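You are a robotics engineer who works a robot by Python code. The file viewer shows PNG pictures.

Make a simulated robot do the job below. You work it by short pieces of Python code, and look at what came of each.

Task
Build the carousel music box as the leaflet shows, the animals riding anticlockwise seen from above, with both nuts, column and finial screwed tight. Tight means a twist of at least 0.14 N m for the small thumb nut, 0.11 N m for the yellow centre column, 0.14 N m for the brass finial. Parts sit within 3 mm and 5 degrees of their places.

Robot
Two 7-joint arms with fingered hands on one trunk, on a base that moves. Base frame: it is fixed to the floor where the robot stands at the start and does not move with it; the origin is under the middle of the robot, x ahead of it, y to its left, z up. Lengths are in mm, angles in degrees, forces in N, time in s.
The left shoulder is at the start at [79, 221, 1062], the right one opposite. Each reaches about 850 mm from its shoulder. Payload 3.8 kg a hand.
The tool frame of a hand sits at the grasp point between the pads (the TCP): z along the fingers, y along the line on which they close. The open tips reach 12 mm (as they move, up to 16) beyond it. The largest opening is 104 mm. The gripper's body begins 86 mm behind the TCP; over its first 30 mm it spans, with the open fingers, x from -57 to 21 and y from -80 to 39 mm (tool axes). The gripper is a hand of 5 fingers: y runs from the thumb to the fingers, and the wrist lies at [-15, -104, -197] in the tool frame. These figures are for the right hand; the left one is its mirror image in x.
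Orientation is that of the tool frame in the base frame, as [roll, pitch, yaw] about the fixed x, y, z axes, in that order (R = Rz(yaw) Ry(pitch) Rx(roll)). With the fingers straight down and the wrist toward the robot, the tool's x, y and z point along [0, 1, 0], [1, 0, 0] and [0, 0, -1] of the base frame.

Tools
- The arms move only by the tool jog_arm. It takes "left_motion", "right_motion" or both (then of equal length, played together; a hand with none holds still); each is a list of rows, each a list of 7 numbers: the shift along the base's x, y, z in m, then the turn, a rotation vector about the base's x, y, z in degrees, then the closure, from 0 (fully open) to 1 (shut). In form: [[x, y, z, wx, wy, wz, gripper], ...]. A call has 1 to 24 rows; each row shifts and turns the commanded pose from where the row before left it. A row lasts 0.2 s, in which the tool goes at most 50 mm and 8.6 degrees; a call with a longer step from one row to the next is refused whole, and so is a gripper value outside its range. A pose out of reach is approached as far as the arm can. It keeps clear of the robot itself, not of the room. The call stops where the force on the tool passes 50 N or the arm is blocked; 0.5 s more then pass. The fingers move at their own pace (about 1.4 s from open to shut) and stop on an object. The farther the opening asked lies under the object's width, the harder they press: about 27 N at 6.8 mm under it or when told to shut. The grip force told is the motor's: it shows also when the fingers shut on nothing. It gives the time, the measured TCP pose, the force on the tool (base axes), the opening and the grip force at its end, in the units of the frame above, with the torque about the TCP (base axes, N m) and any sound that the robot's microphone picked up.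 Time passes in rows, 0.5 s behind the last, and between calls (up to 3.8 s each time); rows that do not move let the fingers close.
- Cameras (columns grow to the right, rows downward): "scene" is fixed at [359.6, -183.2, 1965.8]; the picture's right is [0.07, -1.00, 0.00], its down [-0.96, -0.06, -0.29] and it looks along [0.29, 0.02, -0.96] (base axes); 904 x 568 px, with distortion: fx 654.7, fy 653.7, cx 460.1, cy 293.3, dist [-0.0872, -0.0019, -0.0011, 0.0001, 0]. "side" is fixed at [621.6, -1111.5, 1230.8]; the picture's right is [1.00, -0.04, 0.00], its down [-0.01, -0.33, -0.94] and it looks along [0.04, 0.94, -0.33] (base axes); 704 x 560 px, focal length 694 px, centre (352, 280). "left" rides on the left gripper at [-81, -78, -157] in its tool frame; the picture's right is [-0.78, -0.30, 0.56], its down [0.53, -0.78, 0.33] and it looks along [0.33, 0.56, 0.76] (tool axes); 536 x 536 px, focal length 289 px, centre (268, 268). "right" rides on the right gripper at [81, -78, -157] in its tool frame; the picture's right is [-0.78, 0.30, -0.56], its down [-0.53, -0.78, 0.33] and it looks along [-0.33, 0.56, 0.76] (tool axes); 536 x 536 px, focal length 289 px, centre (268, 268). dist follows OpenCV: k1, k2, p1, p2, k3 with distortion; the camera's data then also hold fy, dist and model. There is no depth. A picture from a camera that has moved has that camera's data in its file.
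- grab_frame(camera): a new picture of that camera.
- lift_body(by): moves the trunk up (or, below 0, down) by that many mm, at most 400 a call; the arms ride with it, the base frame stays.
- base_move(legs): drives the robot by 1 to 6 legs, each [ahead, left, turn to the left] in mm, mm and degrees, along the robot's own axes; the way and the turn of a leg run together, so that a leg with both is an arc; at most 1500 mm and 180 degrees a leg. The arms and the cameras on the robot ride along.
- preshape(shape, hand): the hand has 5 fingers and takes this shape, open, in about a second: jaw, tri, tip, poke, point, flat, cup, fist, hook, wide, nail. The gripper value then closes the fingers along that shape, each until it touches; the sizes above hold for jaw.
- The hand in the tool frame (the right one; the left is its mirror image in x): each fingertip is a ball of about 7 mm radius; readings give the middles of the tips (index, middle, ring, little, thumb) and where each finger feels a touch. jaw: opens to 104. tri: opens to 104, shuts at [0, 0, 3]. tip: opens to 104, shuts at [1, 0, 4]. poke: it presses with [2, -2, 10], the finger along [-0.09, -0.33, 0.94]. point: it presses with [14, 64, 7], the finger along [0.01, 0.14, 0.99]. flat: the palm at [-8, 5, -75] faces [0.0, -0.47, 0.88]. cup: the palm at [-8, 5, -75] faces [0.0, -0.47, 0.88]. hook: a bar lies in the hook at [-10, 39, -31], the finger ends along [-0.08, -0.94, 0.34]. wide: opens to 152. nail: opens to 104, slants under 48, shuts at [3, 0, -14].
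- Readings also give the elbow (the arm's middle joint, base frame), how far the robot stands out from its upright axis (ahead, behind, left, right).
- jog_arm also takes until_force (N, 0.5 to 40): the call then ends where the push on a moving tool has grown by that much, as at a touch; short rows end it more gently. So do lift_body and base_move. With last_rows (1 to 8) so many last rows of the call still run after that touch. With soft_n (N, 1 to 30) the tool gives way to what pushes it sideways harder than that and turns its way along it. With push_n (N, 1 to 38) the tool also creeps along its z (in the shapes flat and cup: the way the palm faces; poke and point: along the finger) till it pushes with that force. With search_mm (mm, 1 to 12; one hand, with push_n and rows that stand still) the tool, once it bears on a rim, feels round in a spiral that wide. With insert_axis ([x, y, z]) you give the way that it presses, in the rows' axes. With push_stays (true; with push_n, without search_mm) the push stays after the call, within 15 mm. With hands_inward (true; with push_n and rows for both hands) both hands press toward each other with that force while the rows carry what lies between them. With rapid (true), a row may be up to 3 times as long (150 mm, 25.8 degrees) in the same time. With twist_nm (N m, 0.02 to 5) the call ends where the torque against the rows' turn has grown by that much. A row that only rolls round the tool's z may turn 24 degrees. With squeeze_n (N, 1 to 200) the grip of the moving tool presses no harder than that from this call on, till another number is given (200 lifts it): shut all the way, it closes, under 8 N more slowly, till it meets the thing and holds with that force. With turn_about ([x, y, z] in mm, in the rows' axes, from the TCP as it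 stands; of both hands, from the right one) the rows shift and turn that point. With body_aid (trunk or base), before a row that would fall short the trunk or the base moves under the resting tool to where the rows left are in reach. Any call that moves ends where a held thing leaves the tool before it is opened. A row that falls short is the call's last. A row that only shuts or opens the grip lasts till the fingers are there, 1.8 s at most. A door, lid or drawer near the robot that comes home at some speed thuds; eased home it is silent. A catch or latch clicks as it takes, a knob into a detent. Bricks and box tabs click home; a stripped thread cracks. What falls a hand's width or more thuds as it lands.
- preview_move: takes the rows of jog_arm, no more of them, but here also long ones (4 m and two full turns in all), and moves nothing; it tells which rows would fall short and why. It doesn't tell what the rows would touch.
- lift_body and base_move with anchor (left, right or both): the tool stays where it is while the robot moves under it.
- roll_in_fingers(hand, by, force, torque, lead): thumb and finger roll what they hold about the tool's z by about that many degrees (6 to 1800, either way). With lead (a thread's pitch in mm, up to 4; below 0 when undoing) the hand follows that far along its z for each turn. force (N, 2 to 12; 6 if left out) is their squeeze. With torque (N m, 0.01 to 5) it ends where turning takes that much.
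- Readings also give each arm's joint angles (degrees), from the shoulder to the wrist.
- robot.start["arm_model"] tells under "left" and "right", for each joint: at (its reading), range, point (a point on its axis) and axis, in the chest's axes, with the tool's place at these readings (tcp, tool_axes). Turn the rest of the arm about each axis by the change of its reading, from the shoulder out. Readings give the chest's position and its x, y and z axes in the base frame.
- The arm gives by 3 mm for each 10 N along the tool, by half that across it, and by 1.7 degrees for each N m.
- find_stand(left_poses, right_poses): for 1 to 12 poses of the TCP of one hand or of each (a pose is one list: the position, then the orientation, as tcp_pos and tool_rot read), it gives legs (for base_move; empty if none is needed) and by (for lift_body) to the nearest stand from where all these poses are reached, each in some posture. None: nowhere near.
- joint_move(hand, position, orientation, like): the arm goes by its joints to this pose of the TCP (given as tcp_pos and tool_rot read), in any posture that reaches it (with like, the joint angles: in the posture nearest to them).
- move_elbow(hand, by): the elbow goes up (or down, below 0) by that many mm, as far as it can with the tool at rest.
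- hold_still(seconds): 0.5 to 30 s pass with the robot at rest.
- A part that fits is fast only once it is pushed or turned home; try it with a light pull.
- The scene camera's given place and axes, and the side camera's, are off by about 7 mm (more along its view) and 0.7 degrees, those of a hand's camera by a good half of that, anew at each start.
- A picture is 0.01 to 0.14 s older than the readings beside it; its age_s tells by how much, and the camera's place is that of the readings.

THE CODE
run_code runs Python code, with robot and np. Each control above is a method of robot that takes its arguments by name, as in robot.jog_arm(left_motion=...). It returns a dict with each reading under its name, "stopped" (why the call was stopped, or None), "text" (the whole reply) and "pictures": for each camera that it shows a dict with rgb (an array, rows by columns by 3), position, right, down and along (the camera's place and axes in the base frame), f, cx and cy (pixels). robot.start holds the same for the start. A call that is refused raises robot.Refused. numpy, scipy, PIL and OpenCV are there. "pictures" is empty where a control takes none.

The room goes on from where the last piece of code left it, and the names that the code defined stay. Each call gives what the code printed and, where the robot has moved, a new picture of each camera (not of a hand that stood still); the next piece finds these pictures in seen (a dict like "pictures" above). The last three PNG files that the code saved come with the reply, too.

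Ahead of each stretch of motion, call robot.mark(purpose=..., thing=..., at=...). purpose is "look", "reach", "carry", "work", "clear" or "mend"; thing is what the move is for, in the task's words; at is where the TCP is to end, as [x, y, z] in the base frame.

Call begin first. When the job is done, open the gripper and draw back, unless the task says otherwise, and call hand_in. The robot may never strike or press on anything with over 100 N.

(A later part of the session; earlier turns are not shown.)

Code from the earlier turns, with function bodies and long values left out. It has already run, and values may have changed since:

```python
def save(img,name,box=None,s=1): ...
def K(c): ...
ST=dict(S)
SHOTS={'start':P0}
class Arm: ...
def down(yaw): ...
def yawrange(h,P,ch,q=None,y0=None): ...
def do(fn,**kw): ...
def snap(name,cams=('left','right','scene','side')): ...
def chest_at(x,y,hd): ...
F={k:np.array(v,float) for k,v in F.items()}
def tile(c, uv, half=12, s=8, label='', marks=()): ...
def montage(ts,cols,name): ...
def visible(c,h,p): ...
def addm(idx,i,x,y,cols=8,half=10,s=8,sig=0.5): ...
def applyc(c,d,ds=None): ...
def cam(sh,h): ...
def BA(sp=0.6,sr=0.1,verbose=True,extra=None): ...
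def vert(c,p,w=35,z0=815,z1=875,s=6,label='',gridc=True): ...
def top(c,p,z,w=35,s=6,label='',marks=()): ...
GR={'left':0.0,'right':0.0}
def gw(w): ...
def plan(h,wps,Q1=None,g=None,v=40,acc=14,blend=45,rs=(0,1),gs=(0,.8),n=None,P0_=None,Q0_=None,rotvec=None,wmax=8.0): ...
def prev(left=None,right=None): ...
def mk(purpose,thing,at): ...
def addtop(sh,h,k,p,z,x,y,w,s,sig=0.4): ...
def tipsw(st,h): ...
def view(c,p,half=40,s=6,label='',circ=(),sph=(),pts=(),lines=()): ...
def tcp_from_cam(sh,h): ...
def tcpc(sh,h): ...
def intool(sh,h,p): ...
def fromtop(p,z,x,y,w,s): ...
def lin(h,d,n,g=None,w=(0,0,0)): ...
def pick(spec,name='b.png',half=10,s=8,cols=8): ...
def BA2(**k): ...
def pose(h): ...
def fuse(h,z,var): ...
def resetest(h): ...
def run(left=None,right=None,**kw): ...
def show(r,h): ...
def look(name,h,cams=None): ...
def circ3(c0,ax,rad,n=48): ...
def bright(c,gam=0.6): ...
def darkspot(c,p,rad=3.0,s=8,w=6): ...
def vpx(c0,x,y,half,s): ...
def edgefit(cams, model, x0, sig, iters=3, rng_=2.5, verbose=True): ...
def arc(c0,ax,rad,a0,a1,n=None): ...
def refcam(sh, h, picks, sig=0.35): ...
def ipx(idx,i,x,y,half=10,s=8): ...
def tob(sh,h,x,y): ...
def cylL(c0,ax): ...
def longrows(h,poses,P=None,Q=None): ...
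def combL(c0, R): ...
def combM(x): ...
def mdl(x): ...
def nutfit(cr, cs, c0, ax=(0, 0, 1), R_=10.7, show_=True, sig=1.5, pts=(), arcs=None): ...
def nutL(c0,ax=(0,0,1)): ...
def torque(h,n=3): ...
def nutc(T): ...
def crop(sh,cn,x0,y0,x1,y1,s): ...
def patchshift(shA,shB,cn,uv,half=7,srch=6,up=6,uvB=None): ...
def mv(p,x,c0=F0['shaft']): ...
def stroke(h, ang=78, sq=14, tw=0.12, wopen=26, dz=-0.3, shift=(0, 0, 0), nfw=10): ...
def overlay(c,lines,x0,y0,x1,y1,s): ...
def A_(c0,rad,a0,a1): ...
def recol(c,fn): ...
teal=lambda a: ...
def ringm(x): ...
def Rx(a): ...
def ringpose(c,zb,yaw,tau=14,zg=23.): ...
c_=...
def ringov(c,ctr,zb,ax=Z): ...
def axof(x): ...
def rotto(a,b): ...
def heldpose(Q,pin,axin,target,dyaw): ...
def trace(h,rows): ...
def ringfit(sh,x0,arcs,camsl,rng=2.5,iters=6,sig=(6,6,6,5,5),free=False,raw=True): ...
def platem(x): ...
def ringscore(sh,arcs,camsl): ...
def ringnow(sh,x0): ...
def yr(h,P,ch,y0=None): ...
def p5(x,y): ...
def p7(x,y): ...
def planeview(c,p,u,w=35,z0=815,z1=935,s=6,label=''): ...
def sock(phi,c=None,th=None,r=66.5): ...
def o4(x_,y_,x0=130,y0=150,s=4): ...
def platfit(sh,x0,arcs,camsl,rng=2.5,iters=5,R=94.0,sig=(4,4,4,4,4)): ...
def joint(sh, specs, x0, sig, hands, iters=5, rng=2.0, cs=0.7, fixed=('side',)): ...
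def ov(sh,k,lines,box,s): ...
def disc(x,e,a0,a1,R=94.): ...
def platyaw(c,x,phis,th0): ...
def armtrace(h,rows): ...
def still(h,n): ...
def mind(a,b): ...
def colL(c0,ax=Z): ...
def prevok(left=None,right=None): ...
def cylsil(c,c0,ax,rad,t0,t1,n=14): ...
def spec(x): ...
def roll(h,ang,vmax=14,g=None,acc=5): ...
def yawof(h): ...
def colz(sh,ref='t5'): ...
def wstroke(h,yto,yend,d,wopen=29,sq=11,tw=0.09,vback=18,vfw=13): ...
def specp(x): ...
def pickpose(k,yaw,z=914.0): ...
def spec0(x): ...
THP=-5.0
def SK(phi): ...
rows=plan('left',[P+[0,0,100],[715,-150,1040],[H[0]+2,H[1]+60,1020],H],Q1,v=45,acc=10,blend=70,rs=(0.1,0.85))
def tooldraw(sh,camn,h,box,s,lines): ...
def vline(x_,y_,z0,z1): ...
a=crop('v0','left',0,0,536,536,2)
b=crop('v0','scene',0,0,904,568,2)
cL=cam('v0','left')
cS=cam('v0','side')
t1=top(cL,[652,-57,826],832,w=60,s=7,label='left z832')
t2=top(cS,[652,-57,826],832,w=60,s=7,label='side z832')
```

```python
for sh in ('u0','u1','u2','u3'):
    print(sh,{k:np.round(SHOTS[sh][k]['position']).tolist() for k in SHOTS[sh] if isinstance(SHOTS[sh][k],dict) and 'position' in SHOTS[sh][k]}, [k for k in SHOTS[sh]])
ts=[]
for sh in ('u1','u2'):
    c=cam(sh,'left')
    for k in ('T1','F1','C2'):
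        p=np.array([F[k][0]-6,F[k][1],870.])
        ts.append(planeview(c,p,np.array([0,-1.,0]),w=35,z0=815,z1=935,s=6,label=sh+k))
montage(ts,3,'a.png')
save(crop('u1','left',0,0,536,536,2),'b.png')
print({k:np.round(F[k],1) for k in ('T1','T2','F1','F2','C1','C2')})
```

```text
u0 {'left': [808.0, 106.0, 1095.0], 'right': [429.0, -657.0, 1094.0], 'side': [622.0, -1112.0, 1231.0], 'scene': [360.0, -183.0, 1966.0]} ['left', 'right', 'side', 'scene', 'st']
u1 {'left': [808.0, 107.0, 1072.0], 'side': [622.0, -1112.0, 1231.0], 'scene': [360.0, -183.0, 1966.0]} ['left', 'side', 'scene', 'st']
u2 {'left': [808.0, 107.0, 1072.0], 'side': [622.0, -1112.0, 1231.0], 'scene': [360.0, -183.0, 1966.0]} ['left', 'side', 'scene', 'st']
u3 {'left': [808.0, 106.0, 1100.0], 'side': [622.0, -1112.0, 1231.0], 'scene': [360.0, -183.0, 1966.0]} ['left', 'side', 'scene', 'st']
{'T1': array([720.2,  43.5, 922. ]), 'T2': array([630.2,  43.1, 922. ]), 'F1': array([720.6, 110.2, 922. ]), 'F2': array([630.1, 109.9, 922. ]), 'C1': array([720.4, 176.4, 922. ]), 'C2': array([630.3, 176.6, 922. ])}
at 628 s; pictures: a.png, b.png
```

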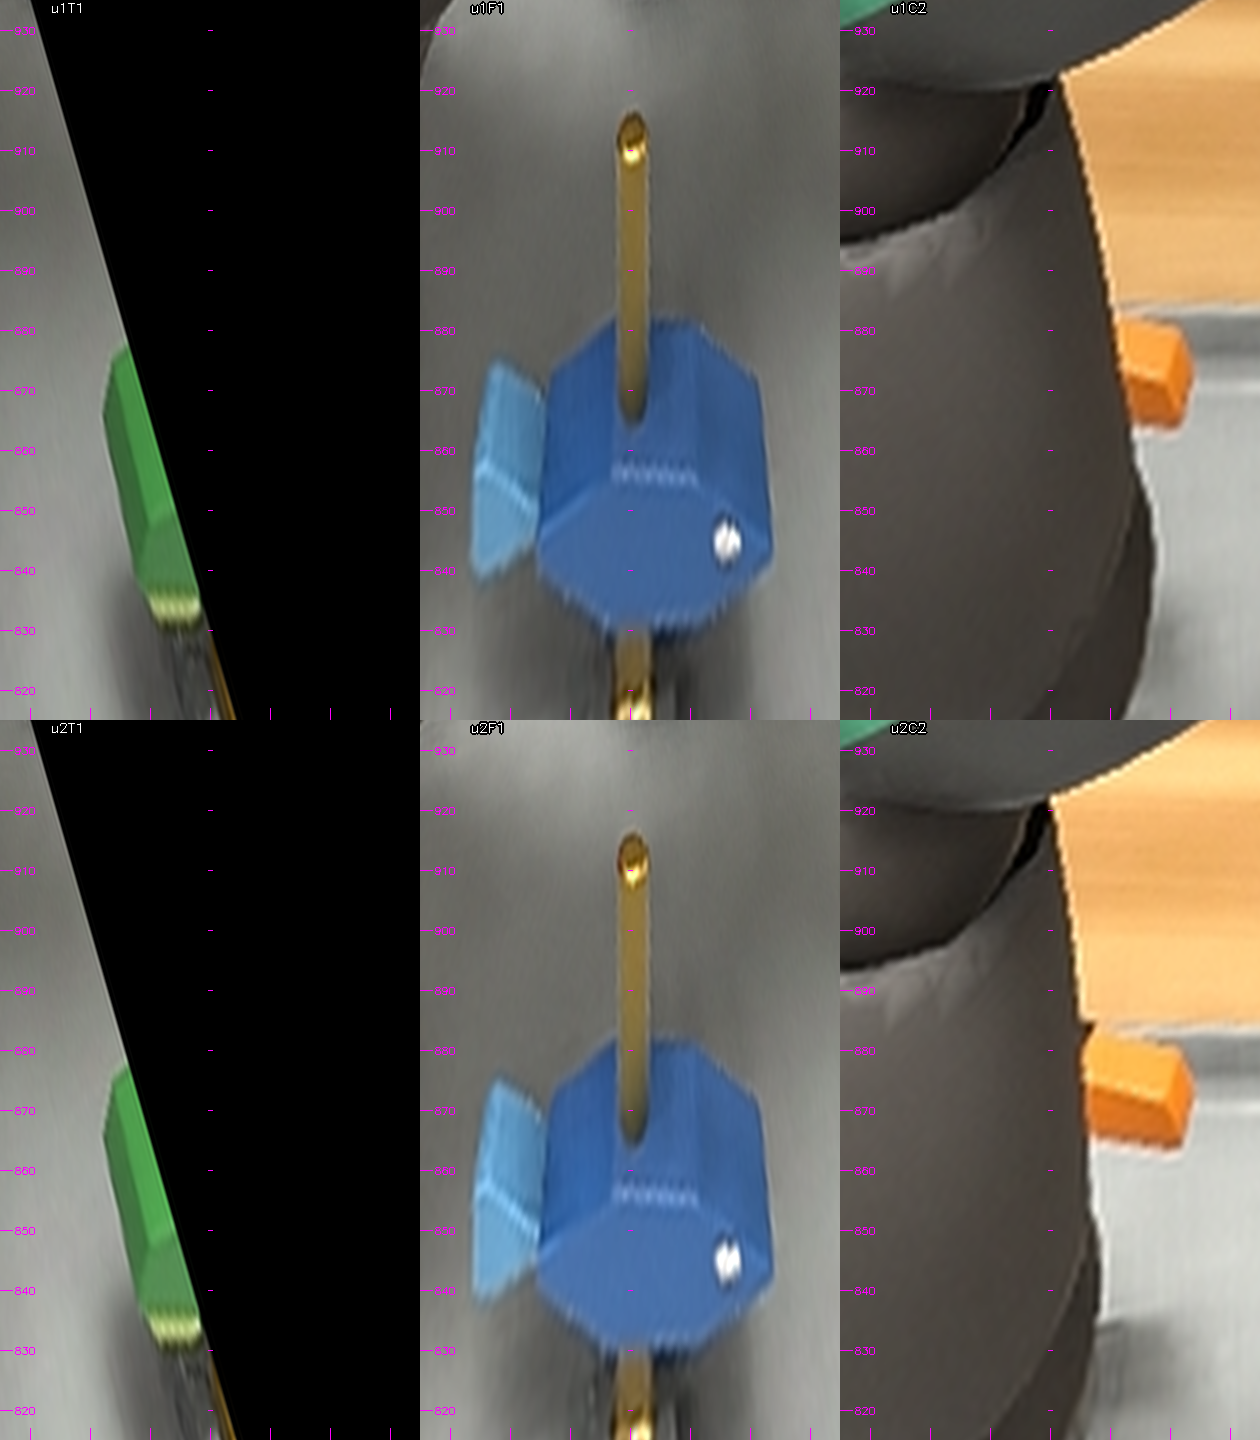

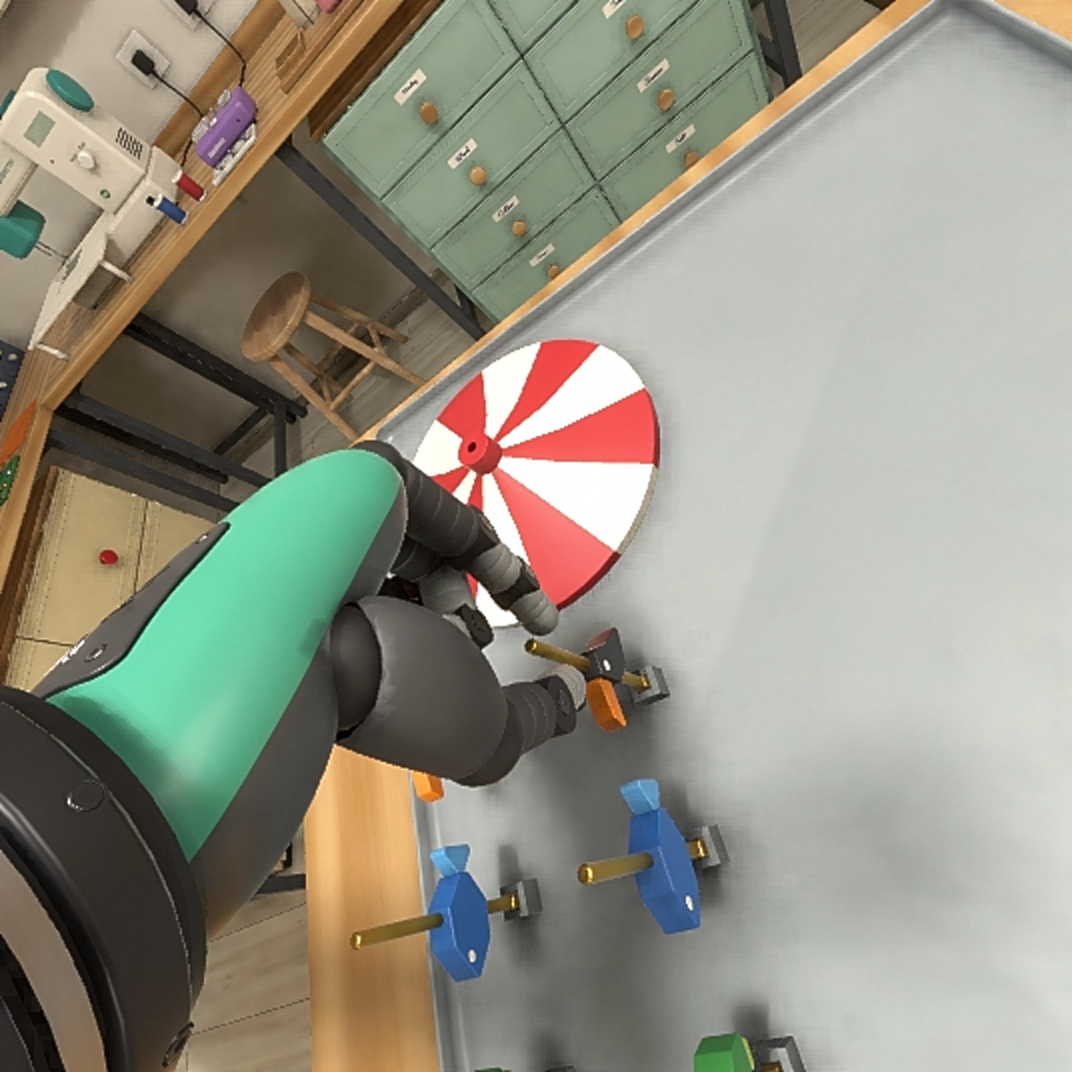

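```python
ts=[]
for sh,k in (('u1','F1'),('u1','F2'),('u1','C1'),('u0','T1'),('u3','T1'),('u0','T2')):
    c=cam(sh,'left')
    p=np.array([F[k][0]+6,F[k][1],870.])
    ts.append(planeview(c,p,np.array([0,-1.,0]),w=35,z0=835,z1=915,s=8,label=sh+k))
montage(ts,3,'a.png')
```

```text
at 628 s; pictures: a.png
```

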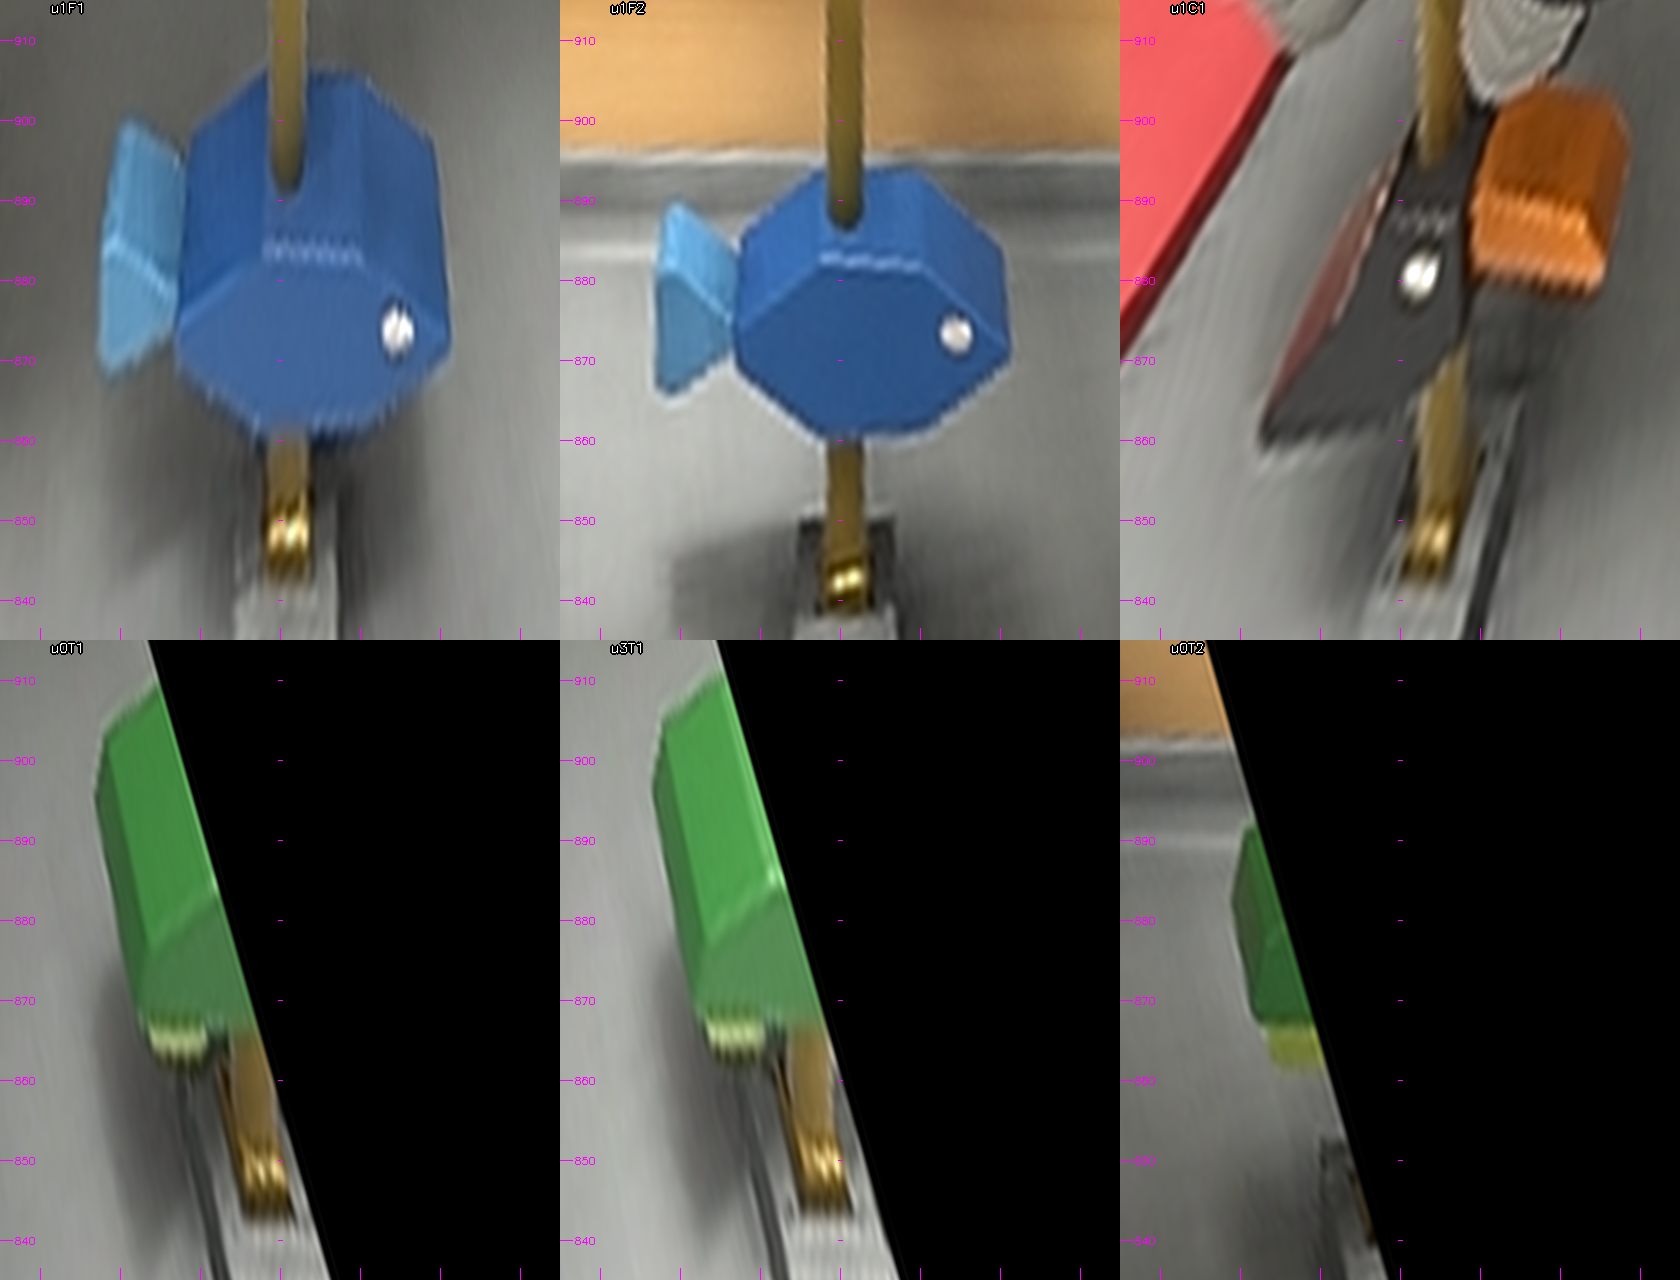

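```python
HOFF={'T':-1.5,'F':3.0,'C':-2.0}   # grip centre ahead of the pole
def gpos(k,z=877.0): return np.array([F[k][0]-0.5,F[k][1]-HOFF[k[0]],z])
Pg=gpos('T1')
mk('reach','turtle',Pg)
r=do(robot.preshape,shape='tri',hand='left'); GR['left']=0; resetest('left')
print(pose('left')[0])
rows=plan('left',[Pg+[0,-25,95],Pg+[0,0,65],Pg],down(90),g=gw(30),v=40,acc=10,rs=(0,0.6),gs=(0,0.6))
print(len(rows),prevok(left=rows))
tr=trace('left',rows); print(np.round(np.array([t[0] if isinstance(t,tuple) else t for t in tr])).tolist())
```

```text
Traceback (most recent call last):
  File "code185", line 6, in <module>
    r=do(robot.preshape,shape='tri',hand='left'); GR['left']=0; resetest('left')
  File "code18", line 4, in do
    r=getattr(robot,fn)(**kw); upd(r); LOG.append((fn,kw,{k:v for k,v in r.items() if k!='pictures'})); return r
      ~~~~~~~^^^^^^^^^^
TypeError: attribute name must be string, not 'function'
at 628 s; pictures: none, as the robot has not moved
```

```python
r=do('preshape',shape='tri',hand='left'); GR['left']=0; resetest('left')
print(pose('left')[0])
rows=plan('left',[Pg+[0,-25,95],Pg+[0,0,65],Pg],down(90),g=gw(30),v=40,acc=10,rs=(0,0.6),gs=(0,0.6))
print(len(rows),prevok(left=rows))
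tr=trace('left',rows); print(tr)
```

```text
[ 713.1 -189.9 1036.3]
12 True
[(array([ 713.37, -181.4 , 1033.7 ]), array([[-0.54,  0.84, -0.  ],
       [ 0.84,  0.54,  0.  ],
       [ 0.  , -0.  , -1.  ]])), (array([ 713.9 , -164.41, 1028.49]), array([[-0.49,  0.87, -0.  ],
       [ 0.87,  0.49,  0.  ],
       [ 0.  , -0.  , -1.  ]])), (array([ 714.7 , -138.93, 1020.69]), array([[-0.42,  0.91, -0.  ],
       [ 0.91,  0.42,  0.  ],
       [ 0.  , -0.  , -1.  ]])), (array([ 715.77, -104.95, 1010.28]), array([[-0.31,  0.95, -0.  ],
       [ 0.95,  0.31,  0.  ],
       [ 0.  , -0.  , -1.  ]])), (array([716.84, -70.96, 999.87]), array([[-0.21,  0.98, -0.  ],
       [ 0.98,  0.21,  0.  ],
       [ 0.  , -0.  , -1.  ]])), (array([717.91, -36.98, 989.46]), array([[-0.1,  1. , -0. ],
       [ 1. ,  0.1,  0. ],
       [ 0. , -0. , -1. ]])), (array([718.94,  -3.22, 978.38]), array([[ 0.,  1.,  0.],
       [ 1., -0.,  0.],
       [-0.,  0., -1.]])), (array([719.67,  27.92, 961.57]), array([[ 0.,  1.,  0.],
       [ 1., -0.,  0.],
       [-0.,  0., -1.]])), (array([719.7 ,  43.  , 930.23]), array([[ 0.,  1.,  0.],
       [ 1., -0.,  0.],
       [-0.,  0., -1.]])), (array([719.7 ,  44.99, 903.67]), array([[ 0.,  1.,  0.],
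       [ 1., -0.,  0.],
       [-0.,  0., -1.]])), (array([719.7 ,  45.  , 885.89]), array([[ 0.,  1.,  0.],
       [ 1., -0.,  0.],
       [-0.,  0., -1.]])), (array([719.7,  45. , 877. ]), array([[ 0.,  1.,  0.],
       [ 1., -0.,  0.],
       [-0.,  0., -1.]]))]
at 629 s; pictures: scene, left, side
```

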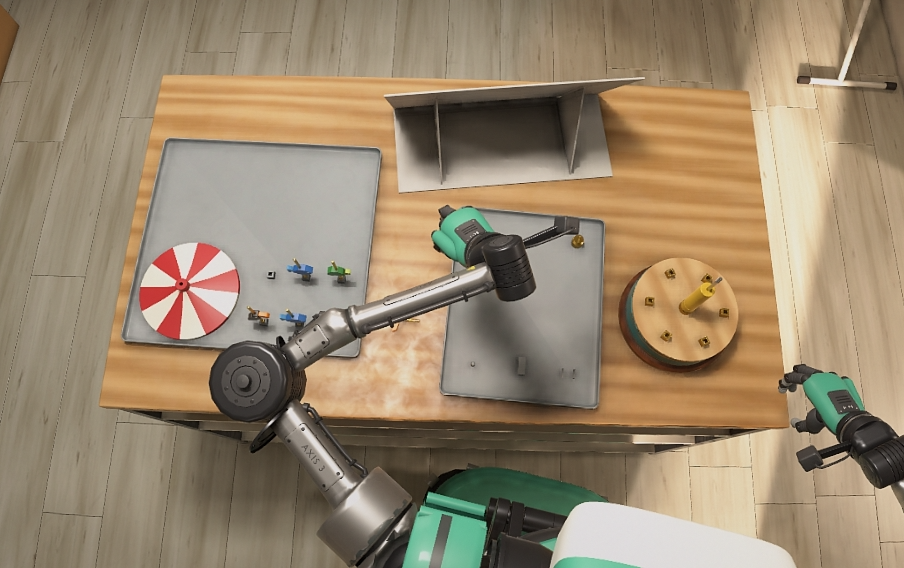

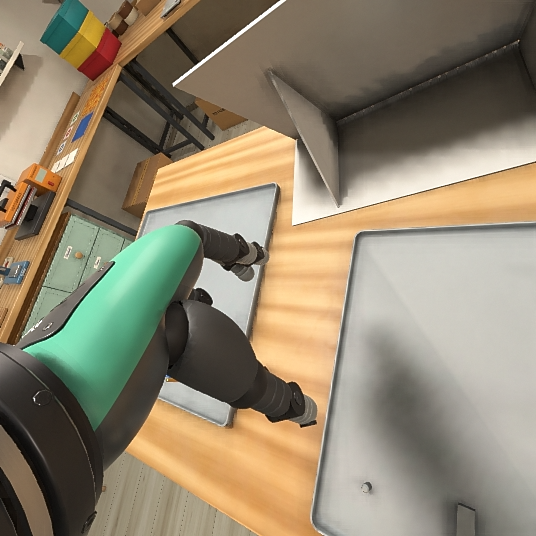

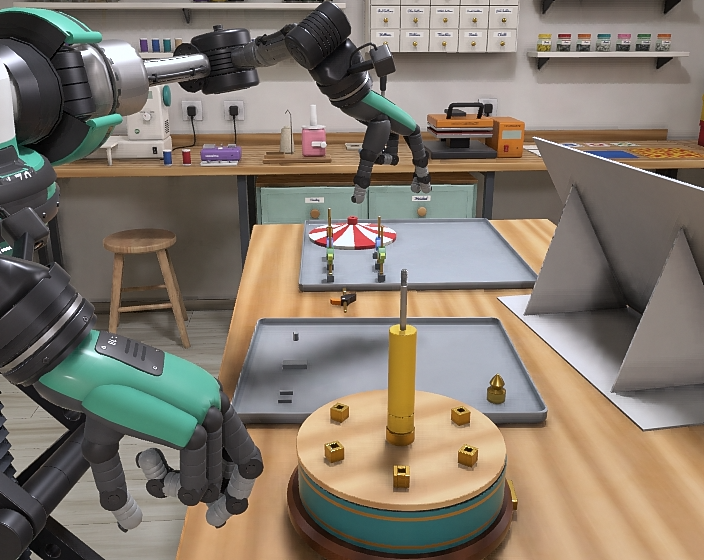

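```python
rows=plan('left',[Pg+[0,-25,100],Pg+[0,0,70],Pg+[0,0,22]],down(90),g=gw(30),v=40,acc=10,rs=(0,0.6),gs=(0,0.6))
r=run(left=rows)
look('v1','left')
c=cam('v1','left')
t1=planeview(c,np.array([F['T1'][0]-6,F['T1'][1],870.]),np.array([0,-1.,0]),w=35,z0=815,z1=935,s=7,label='T1')
montage([t1],1,'a.png')
save(crop('v1','side',350,190,420,300,9),'b.png')
print(pose('left')[0],ST['left_fingertips'])
```

```text
t633.4 left [719.7, 46.2, 899.5] [179.8, -0.1, 90.0] F [0.6, 0.6, -0.4] M [-0.01, 0.02, 0.01] w 30.5 g 0.1 | stop: None
   tips [-8.9, 21.8, 3.9] [8.9, 21.8, 3.9] [0.2, -21.9, 2.4] q [89.7, 99.3, -94.8, 107.2, 71.7, -43.5, 26.2] elb [301.2, 133.4, 1164.0]
   est [719.7   45.91 899.38] 0.78
[719.66  45.93 899.42] [[-8.9, 21.8, 3.9], [8.9, 21.8, 3.9], [24.1, -6.9, -55.0], [36.2, -8.0, -62.1], [0.2, -21.9, 2.4]]
at 633 s; pictures: scene, left, side, a.png, b.png
```

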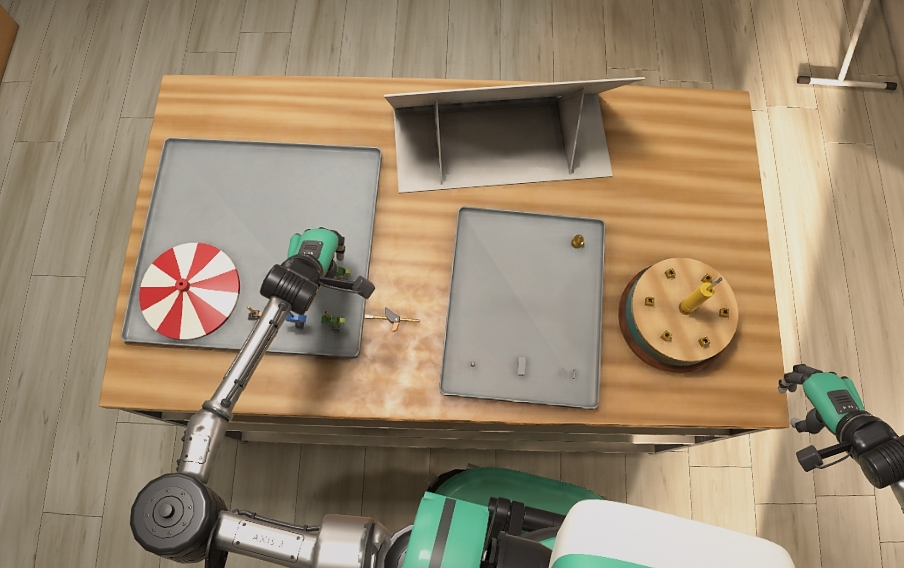

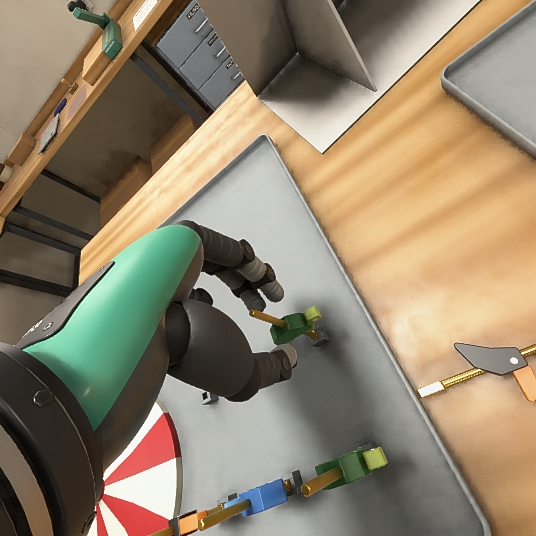

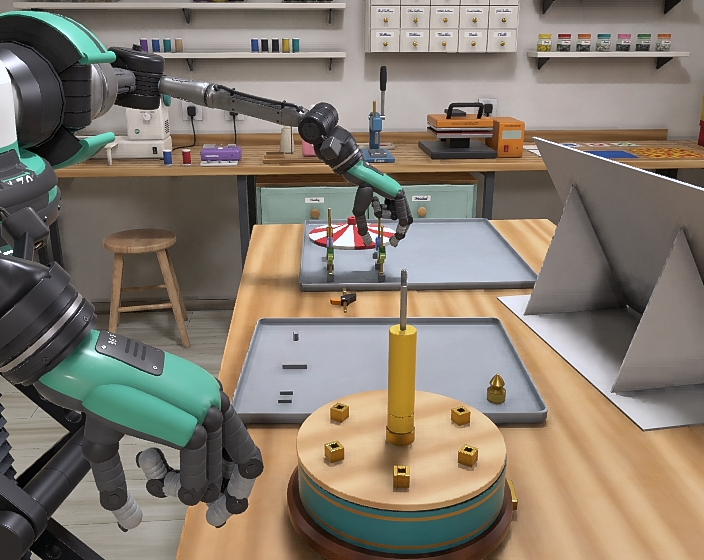

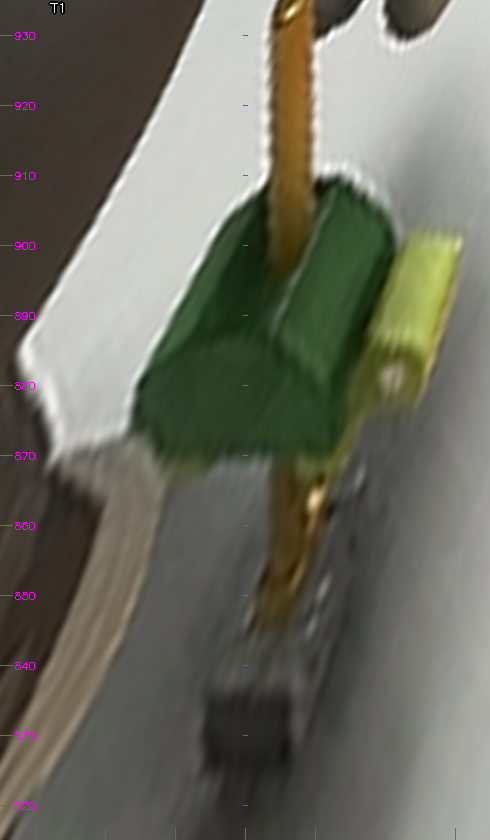

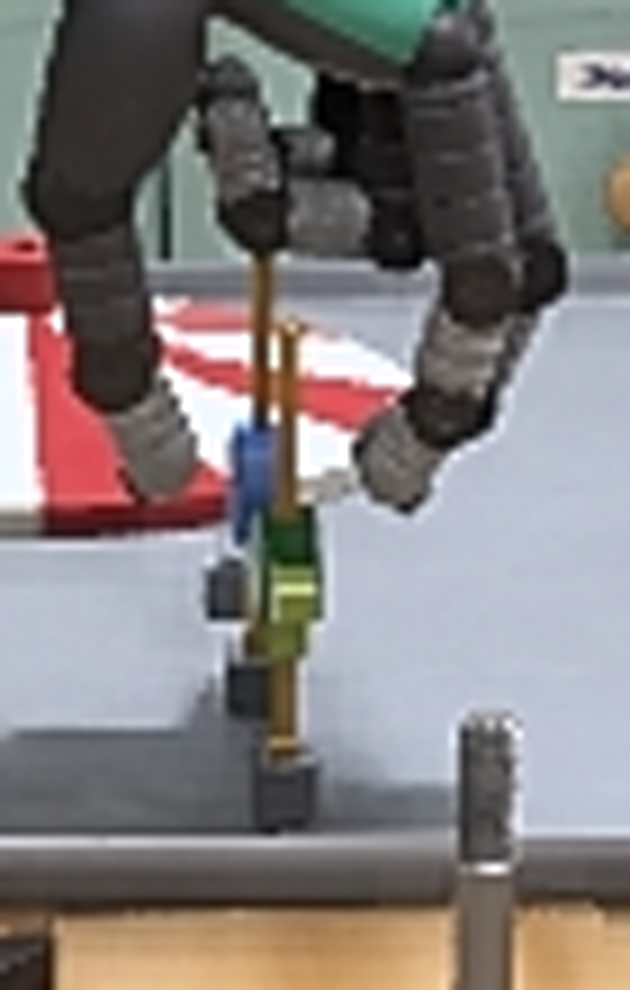

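```python
P=pose('left')[0]; Pg=np.array([720.7,45.0,879.5])
rows=plan('left',[Pg],down(90),g=gw(22),v=10,acc=5)
r=run(left=rows)
r=run(left=[[0,0,0,0,0,0,1.0]],squeeze_n=10); GR['left']=1.0
print(r['text'][-900:])
look('v2','left')
save(crop('v2','left',200,260,380,420,6),'a.png')
```

```text
t634.5 left [719.5, 44.0, 879.4] [-180.0, -0.1, 90.1] F [0.4, -0.3, -0.3] M [0.01, 0.02, 0.0] w 22.4 g 0.1 | stop: None
   tips [-8.8, 18.1, 4.1] [9.3, 19.2, 4.9] [-0.9, -18.1, 3.8] q [85.4, 97.2, -95.4, 105.4, 69.5, -39.6, 28.7] elb [308.4, 131.7, 1169.8]
   est [720.31  44.67 879.47] 0.51
t636.0 left [719.8, 43.8, 879.4] [-180.0, -0.1, 90.1] F [1.1, 0.2, -0.5] M [0.01, -0.01, 0.03] w 9.1 g 10.2 | stop: None
   tips [-9.4, 11.4, 4.4] [8.1, 10.9, 3.4] [-0.2, -12.3, 3.4] q [85.5, 97.2, -95.4, 105.4, 69.4, -39.6, 28.7] elb [308.4, 131.7, 1169.8]
   * left_mean force : [-0.02, 0.22, 0.06]
   * left_touch : [[-8.6, 5.2, 4.0], [8.0, 6.4, 4.4], None, None, [-0.4, -6.3, 2.4]]
   est [720.31  44.67 879.47] 0.51
 -6.3, 2.4]]
left_joint angles: [85.5, 97.2, -95.4, 105.4, 69.4, -39.6, 28.7]
left_elbow: [308.4, 131.7, 1169.8]
right_tcp_pos: [521.1, -723.7, 937.1]
right_tool_rot: [180.0, 0.0, 99.5]
right_ft_force: [0.1, -0.6, 0.4]
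right_mean force: [0.02, -0.05, -0.03]
right_moment: [0.02, 0.02, -0.03]
right_width: 40.6
right_grasp_force: 0.1
right_shape: tri
right_fingertips: [[7.1, 26.6, 3.6], [-8.7, 27.1, 4.4], [-24.8, -7.1, -55.1], [-35.6, -8.1, -61.9], [0.4, -28.2, 2.7]]
right_joint angles: [124.0, 101.8, -123.3, 136.6, 69.3, -54.3, 20.9]
right_elbow: [109.2, -875.3, 1140.0]
left joints allow a turn about the tool's z of: [170.0, -160.0]
trunk travel left (down, up): [-250.0, 207.0]
robot x, y, heading: [187.9, -368.8, -10.2]
stands out: [506.0, 362.0, 569.0, 583.0]
chest position: [186.4, -368.4, 1175.0]
chest axes: [[0.9781, -0.1731, -0.1152], [0.1743, 0.9847, 0.0], [0.1134, -0.0201, 0.9933]]
at 636 s; pictures: scene, left, side, a.png
```

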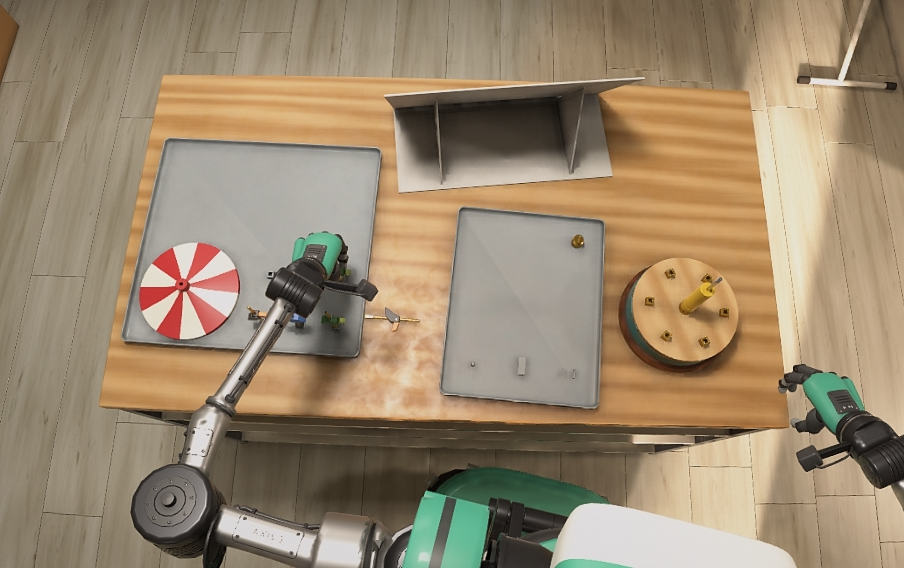

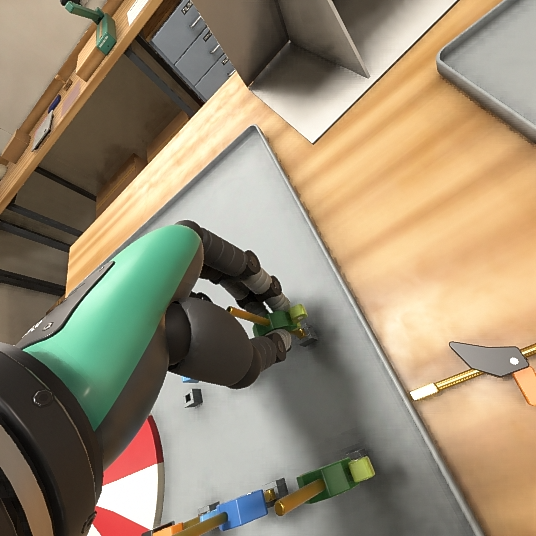

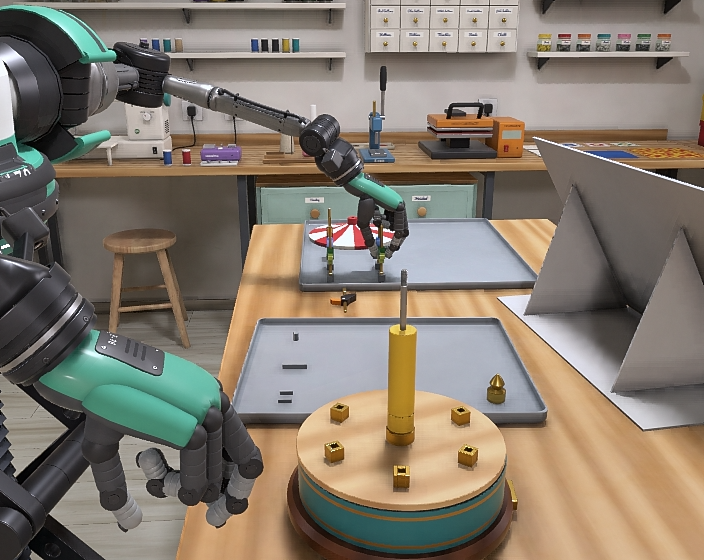

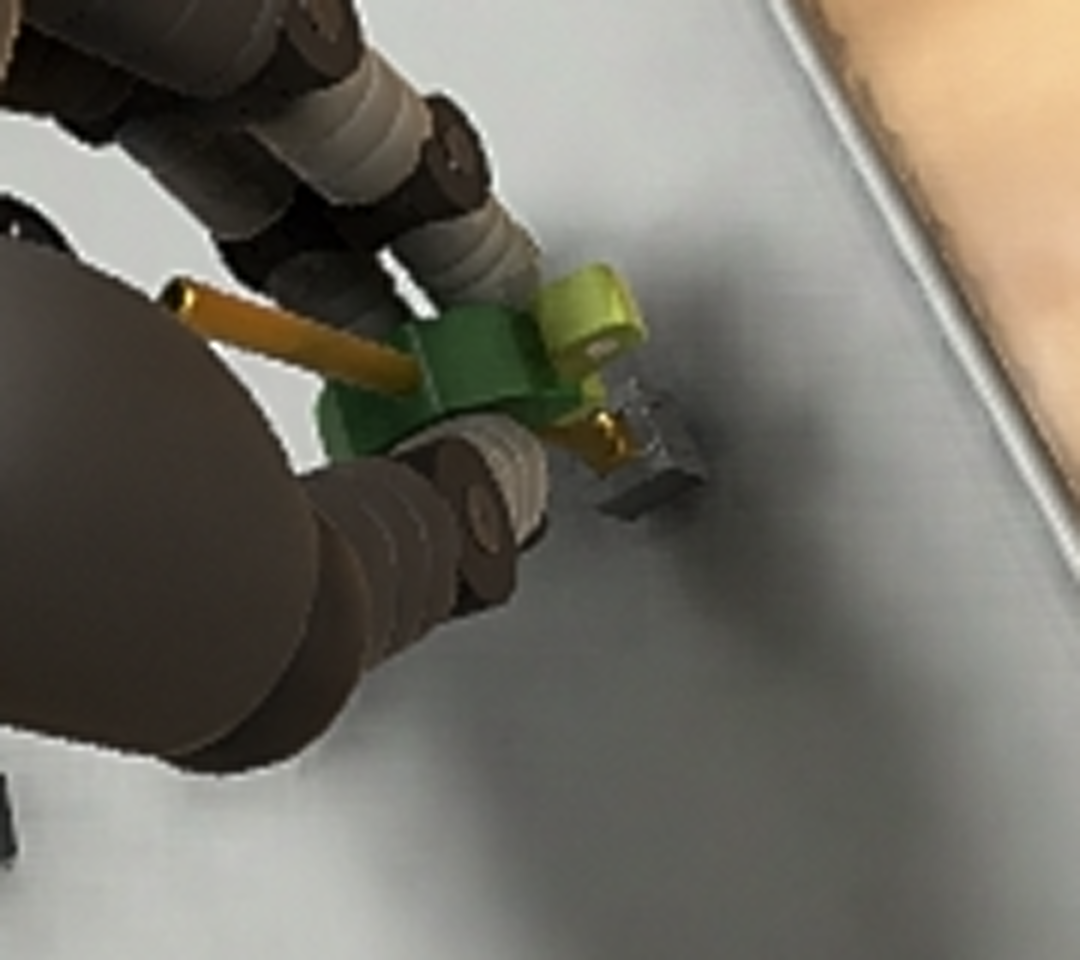

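```python
PSI=lambda phi: phi+THP
tgt=np.array([*SK(210)[:2],879.5+63.9])
print(SK(210),tgt)
mk('carry','turtle',tgt)
r=run(left=[[0,0,d/1000,0,0,0,1.0] for d in (2,4,6,8,8,5)])
look('v3','left')
save(crop('v3','left',200,260,380,420,6),'a.png')
save(crop('v3','side',350,190,420,300,9),'b.png')
```

```text
[ 628.19 -597.73  898.4 ] [ 628.19 -597.73  943.4 ]
t637.8 left [719.3, 45.3, 909.7] [-180.0, -0.1, 90.1] F [0.2, -0.6, -1.3] M [-0.02, -0.01, -0.01] w 9.0 g 9.8 | stop: None
   tips [-9.4, 11.4, 4.4] [8.0, 11.4, 2.7] [-0.2, -12.3, 3.4] q [87.0, 98.7, -91.7, 107.0, 72.4, -44.4, 26.3] elb [303.4, 133.5, 1169.2]
   * left_touch : [[-9.0, 5.9, 3.9], [8.8, 5.9, 2.9], None, None, [0.2, -5.7, 1.9]]
   est [719.96  44.64 911.77] 0.44
at 638 s; pictures: scene, left, side, a.png, b.png
```

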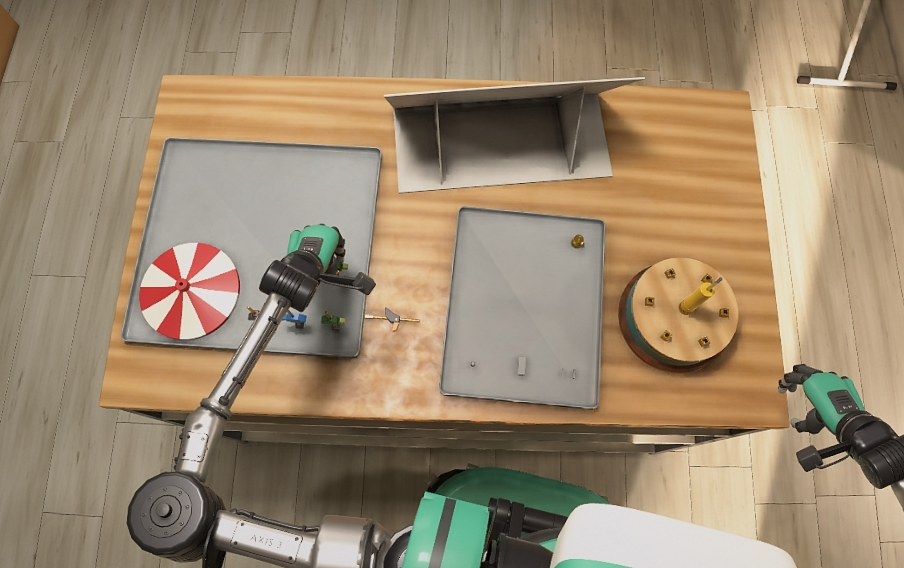

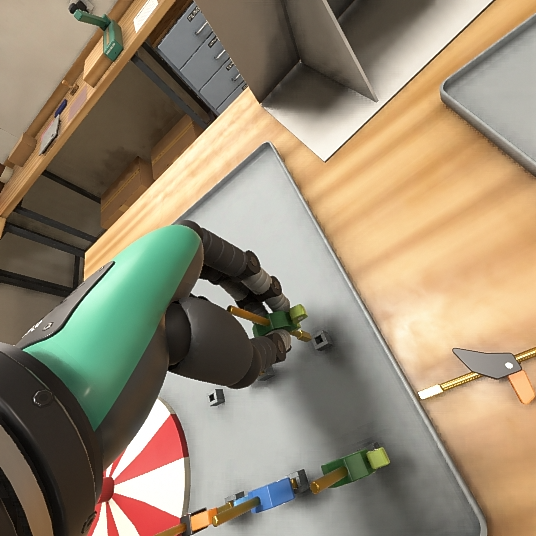

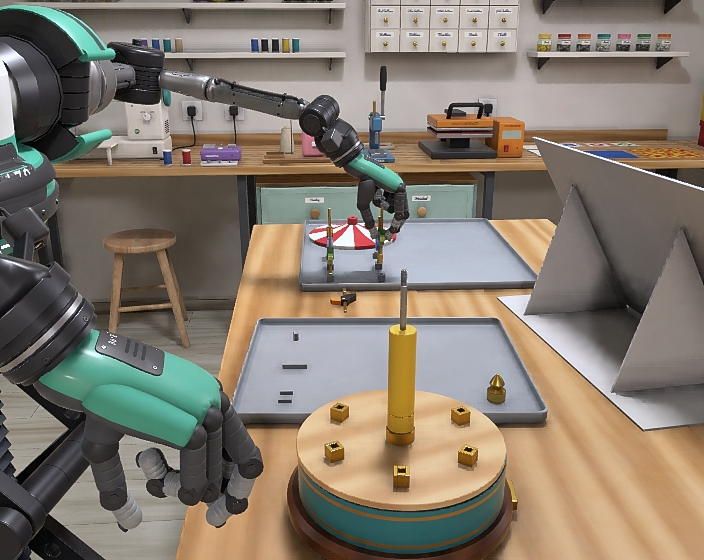

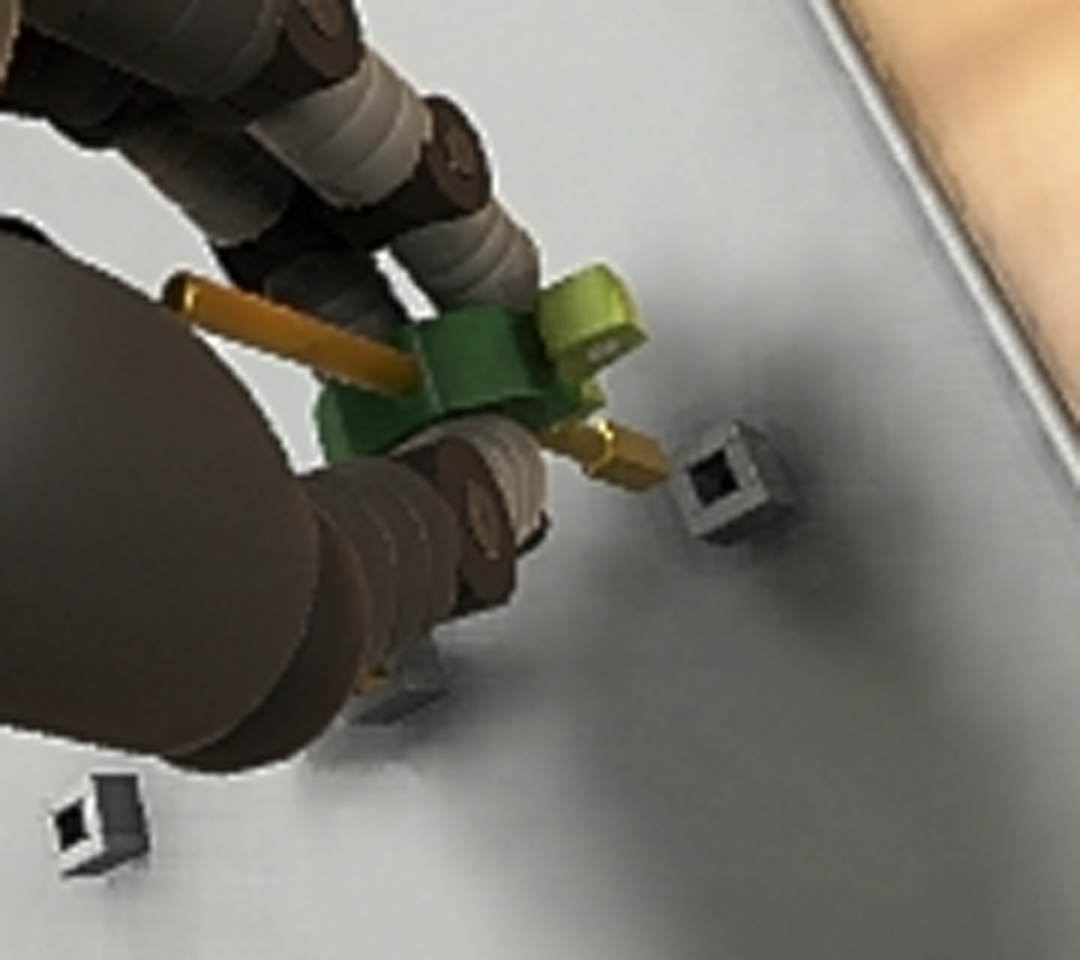

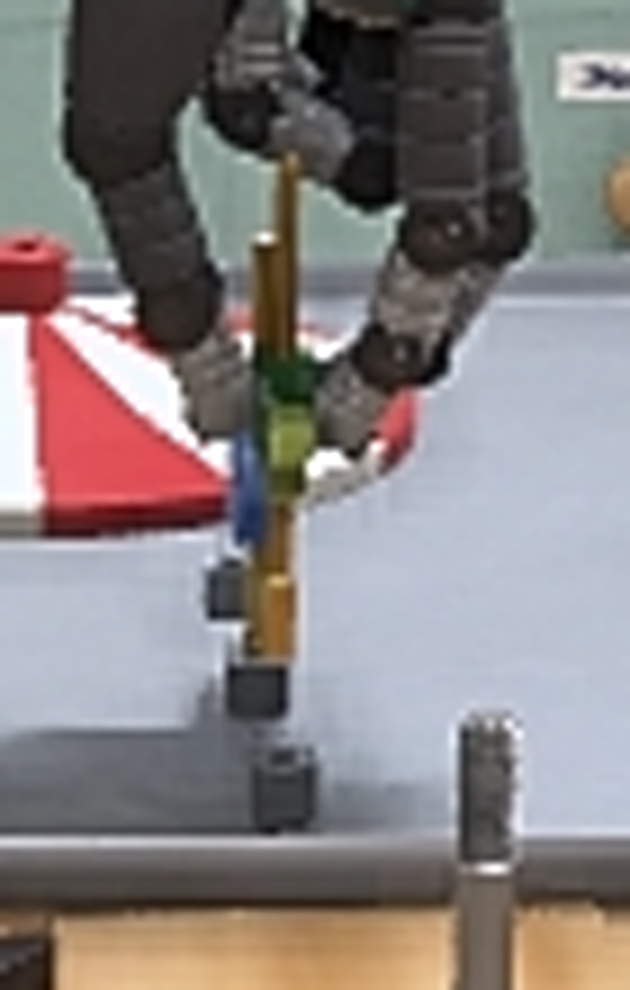

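```python
def rad_(psi): return np.array([np.cos(np.radians(psi)),np.sin(np.radians(psi)),0])
def tan_(psi): return np.array([-np.sin(np.radians(psi)),np.cos(np.radians(psi)),0])
psi=205.0
FT=np.array([-1.2,-1.0,56.8])  # foot in the tool frame
Q=down(psi-90); Ph=SK(210)+[0,0,4.5]-Q@FT
P=pose('left')[0]
wps=[np.array([705,-40,965]),Ph+rad_(psi)*14-tan_(psi)*75+[0,0,22],Ph+rad_(psi)*4-tan_(psi)*8+[0,0,12],Ph]
rows=plan('left',wps,Q,v=38,acc=8,rs=(0.1,0.8))
print(Ph,len(rows),prevok(left=rows))
print(np.round([t[0] for t in trace('left',rows)]).tolist())
```

```text
[ 628.59 -596.22  959.7 ] 22 True
[[719.0, 38.0, 916.0], [717.0, 24.0, 924.0], [713.0, 5.0, 937.0], [708.0, -23.0, 952.0], [700.0, -58.0, 963.0], [692.0, -94.0, 967.0], [683.0, -131.0, 968.0], [674.0, -167.0, 969.0], [665.0, -204.0, 971.0], [656.0, -240.0, 972.0], [647.0, -277.0, 973.0], [638.0, -313.0, 974.0], [629.0, -350.0, 975.0], [620.0, -386.0, 977.0], [611.0, -423.0, 978.0], [603.0, -459.0, 979.0], [594.0, -496.0, 980.0], [592.0, -533.0, 980.0], [603.0, -562.0, 977.0], [616.0, -582.0, 972.0], [625.0, -593.0, 966.0], [629.0, -596.0, 960.0]]
at 638 s; pictures: scene, side
```

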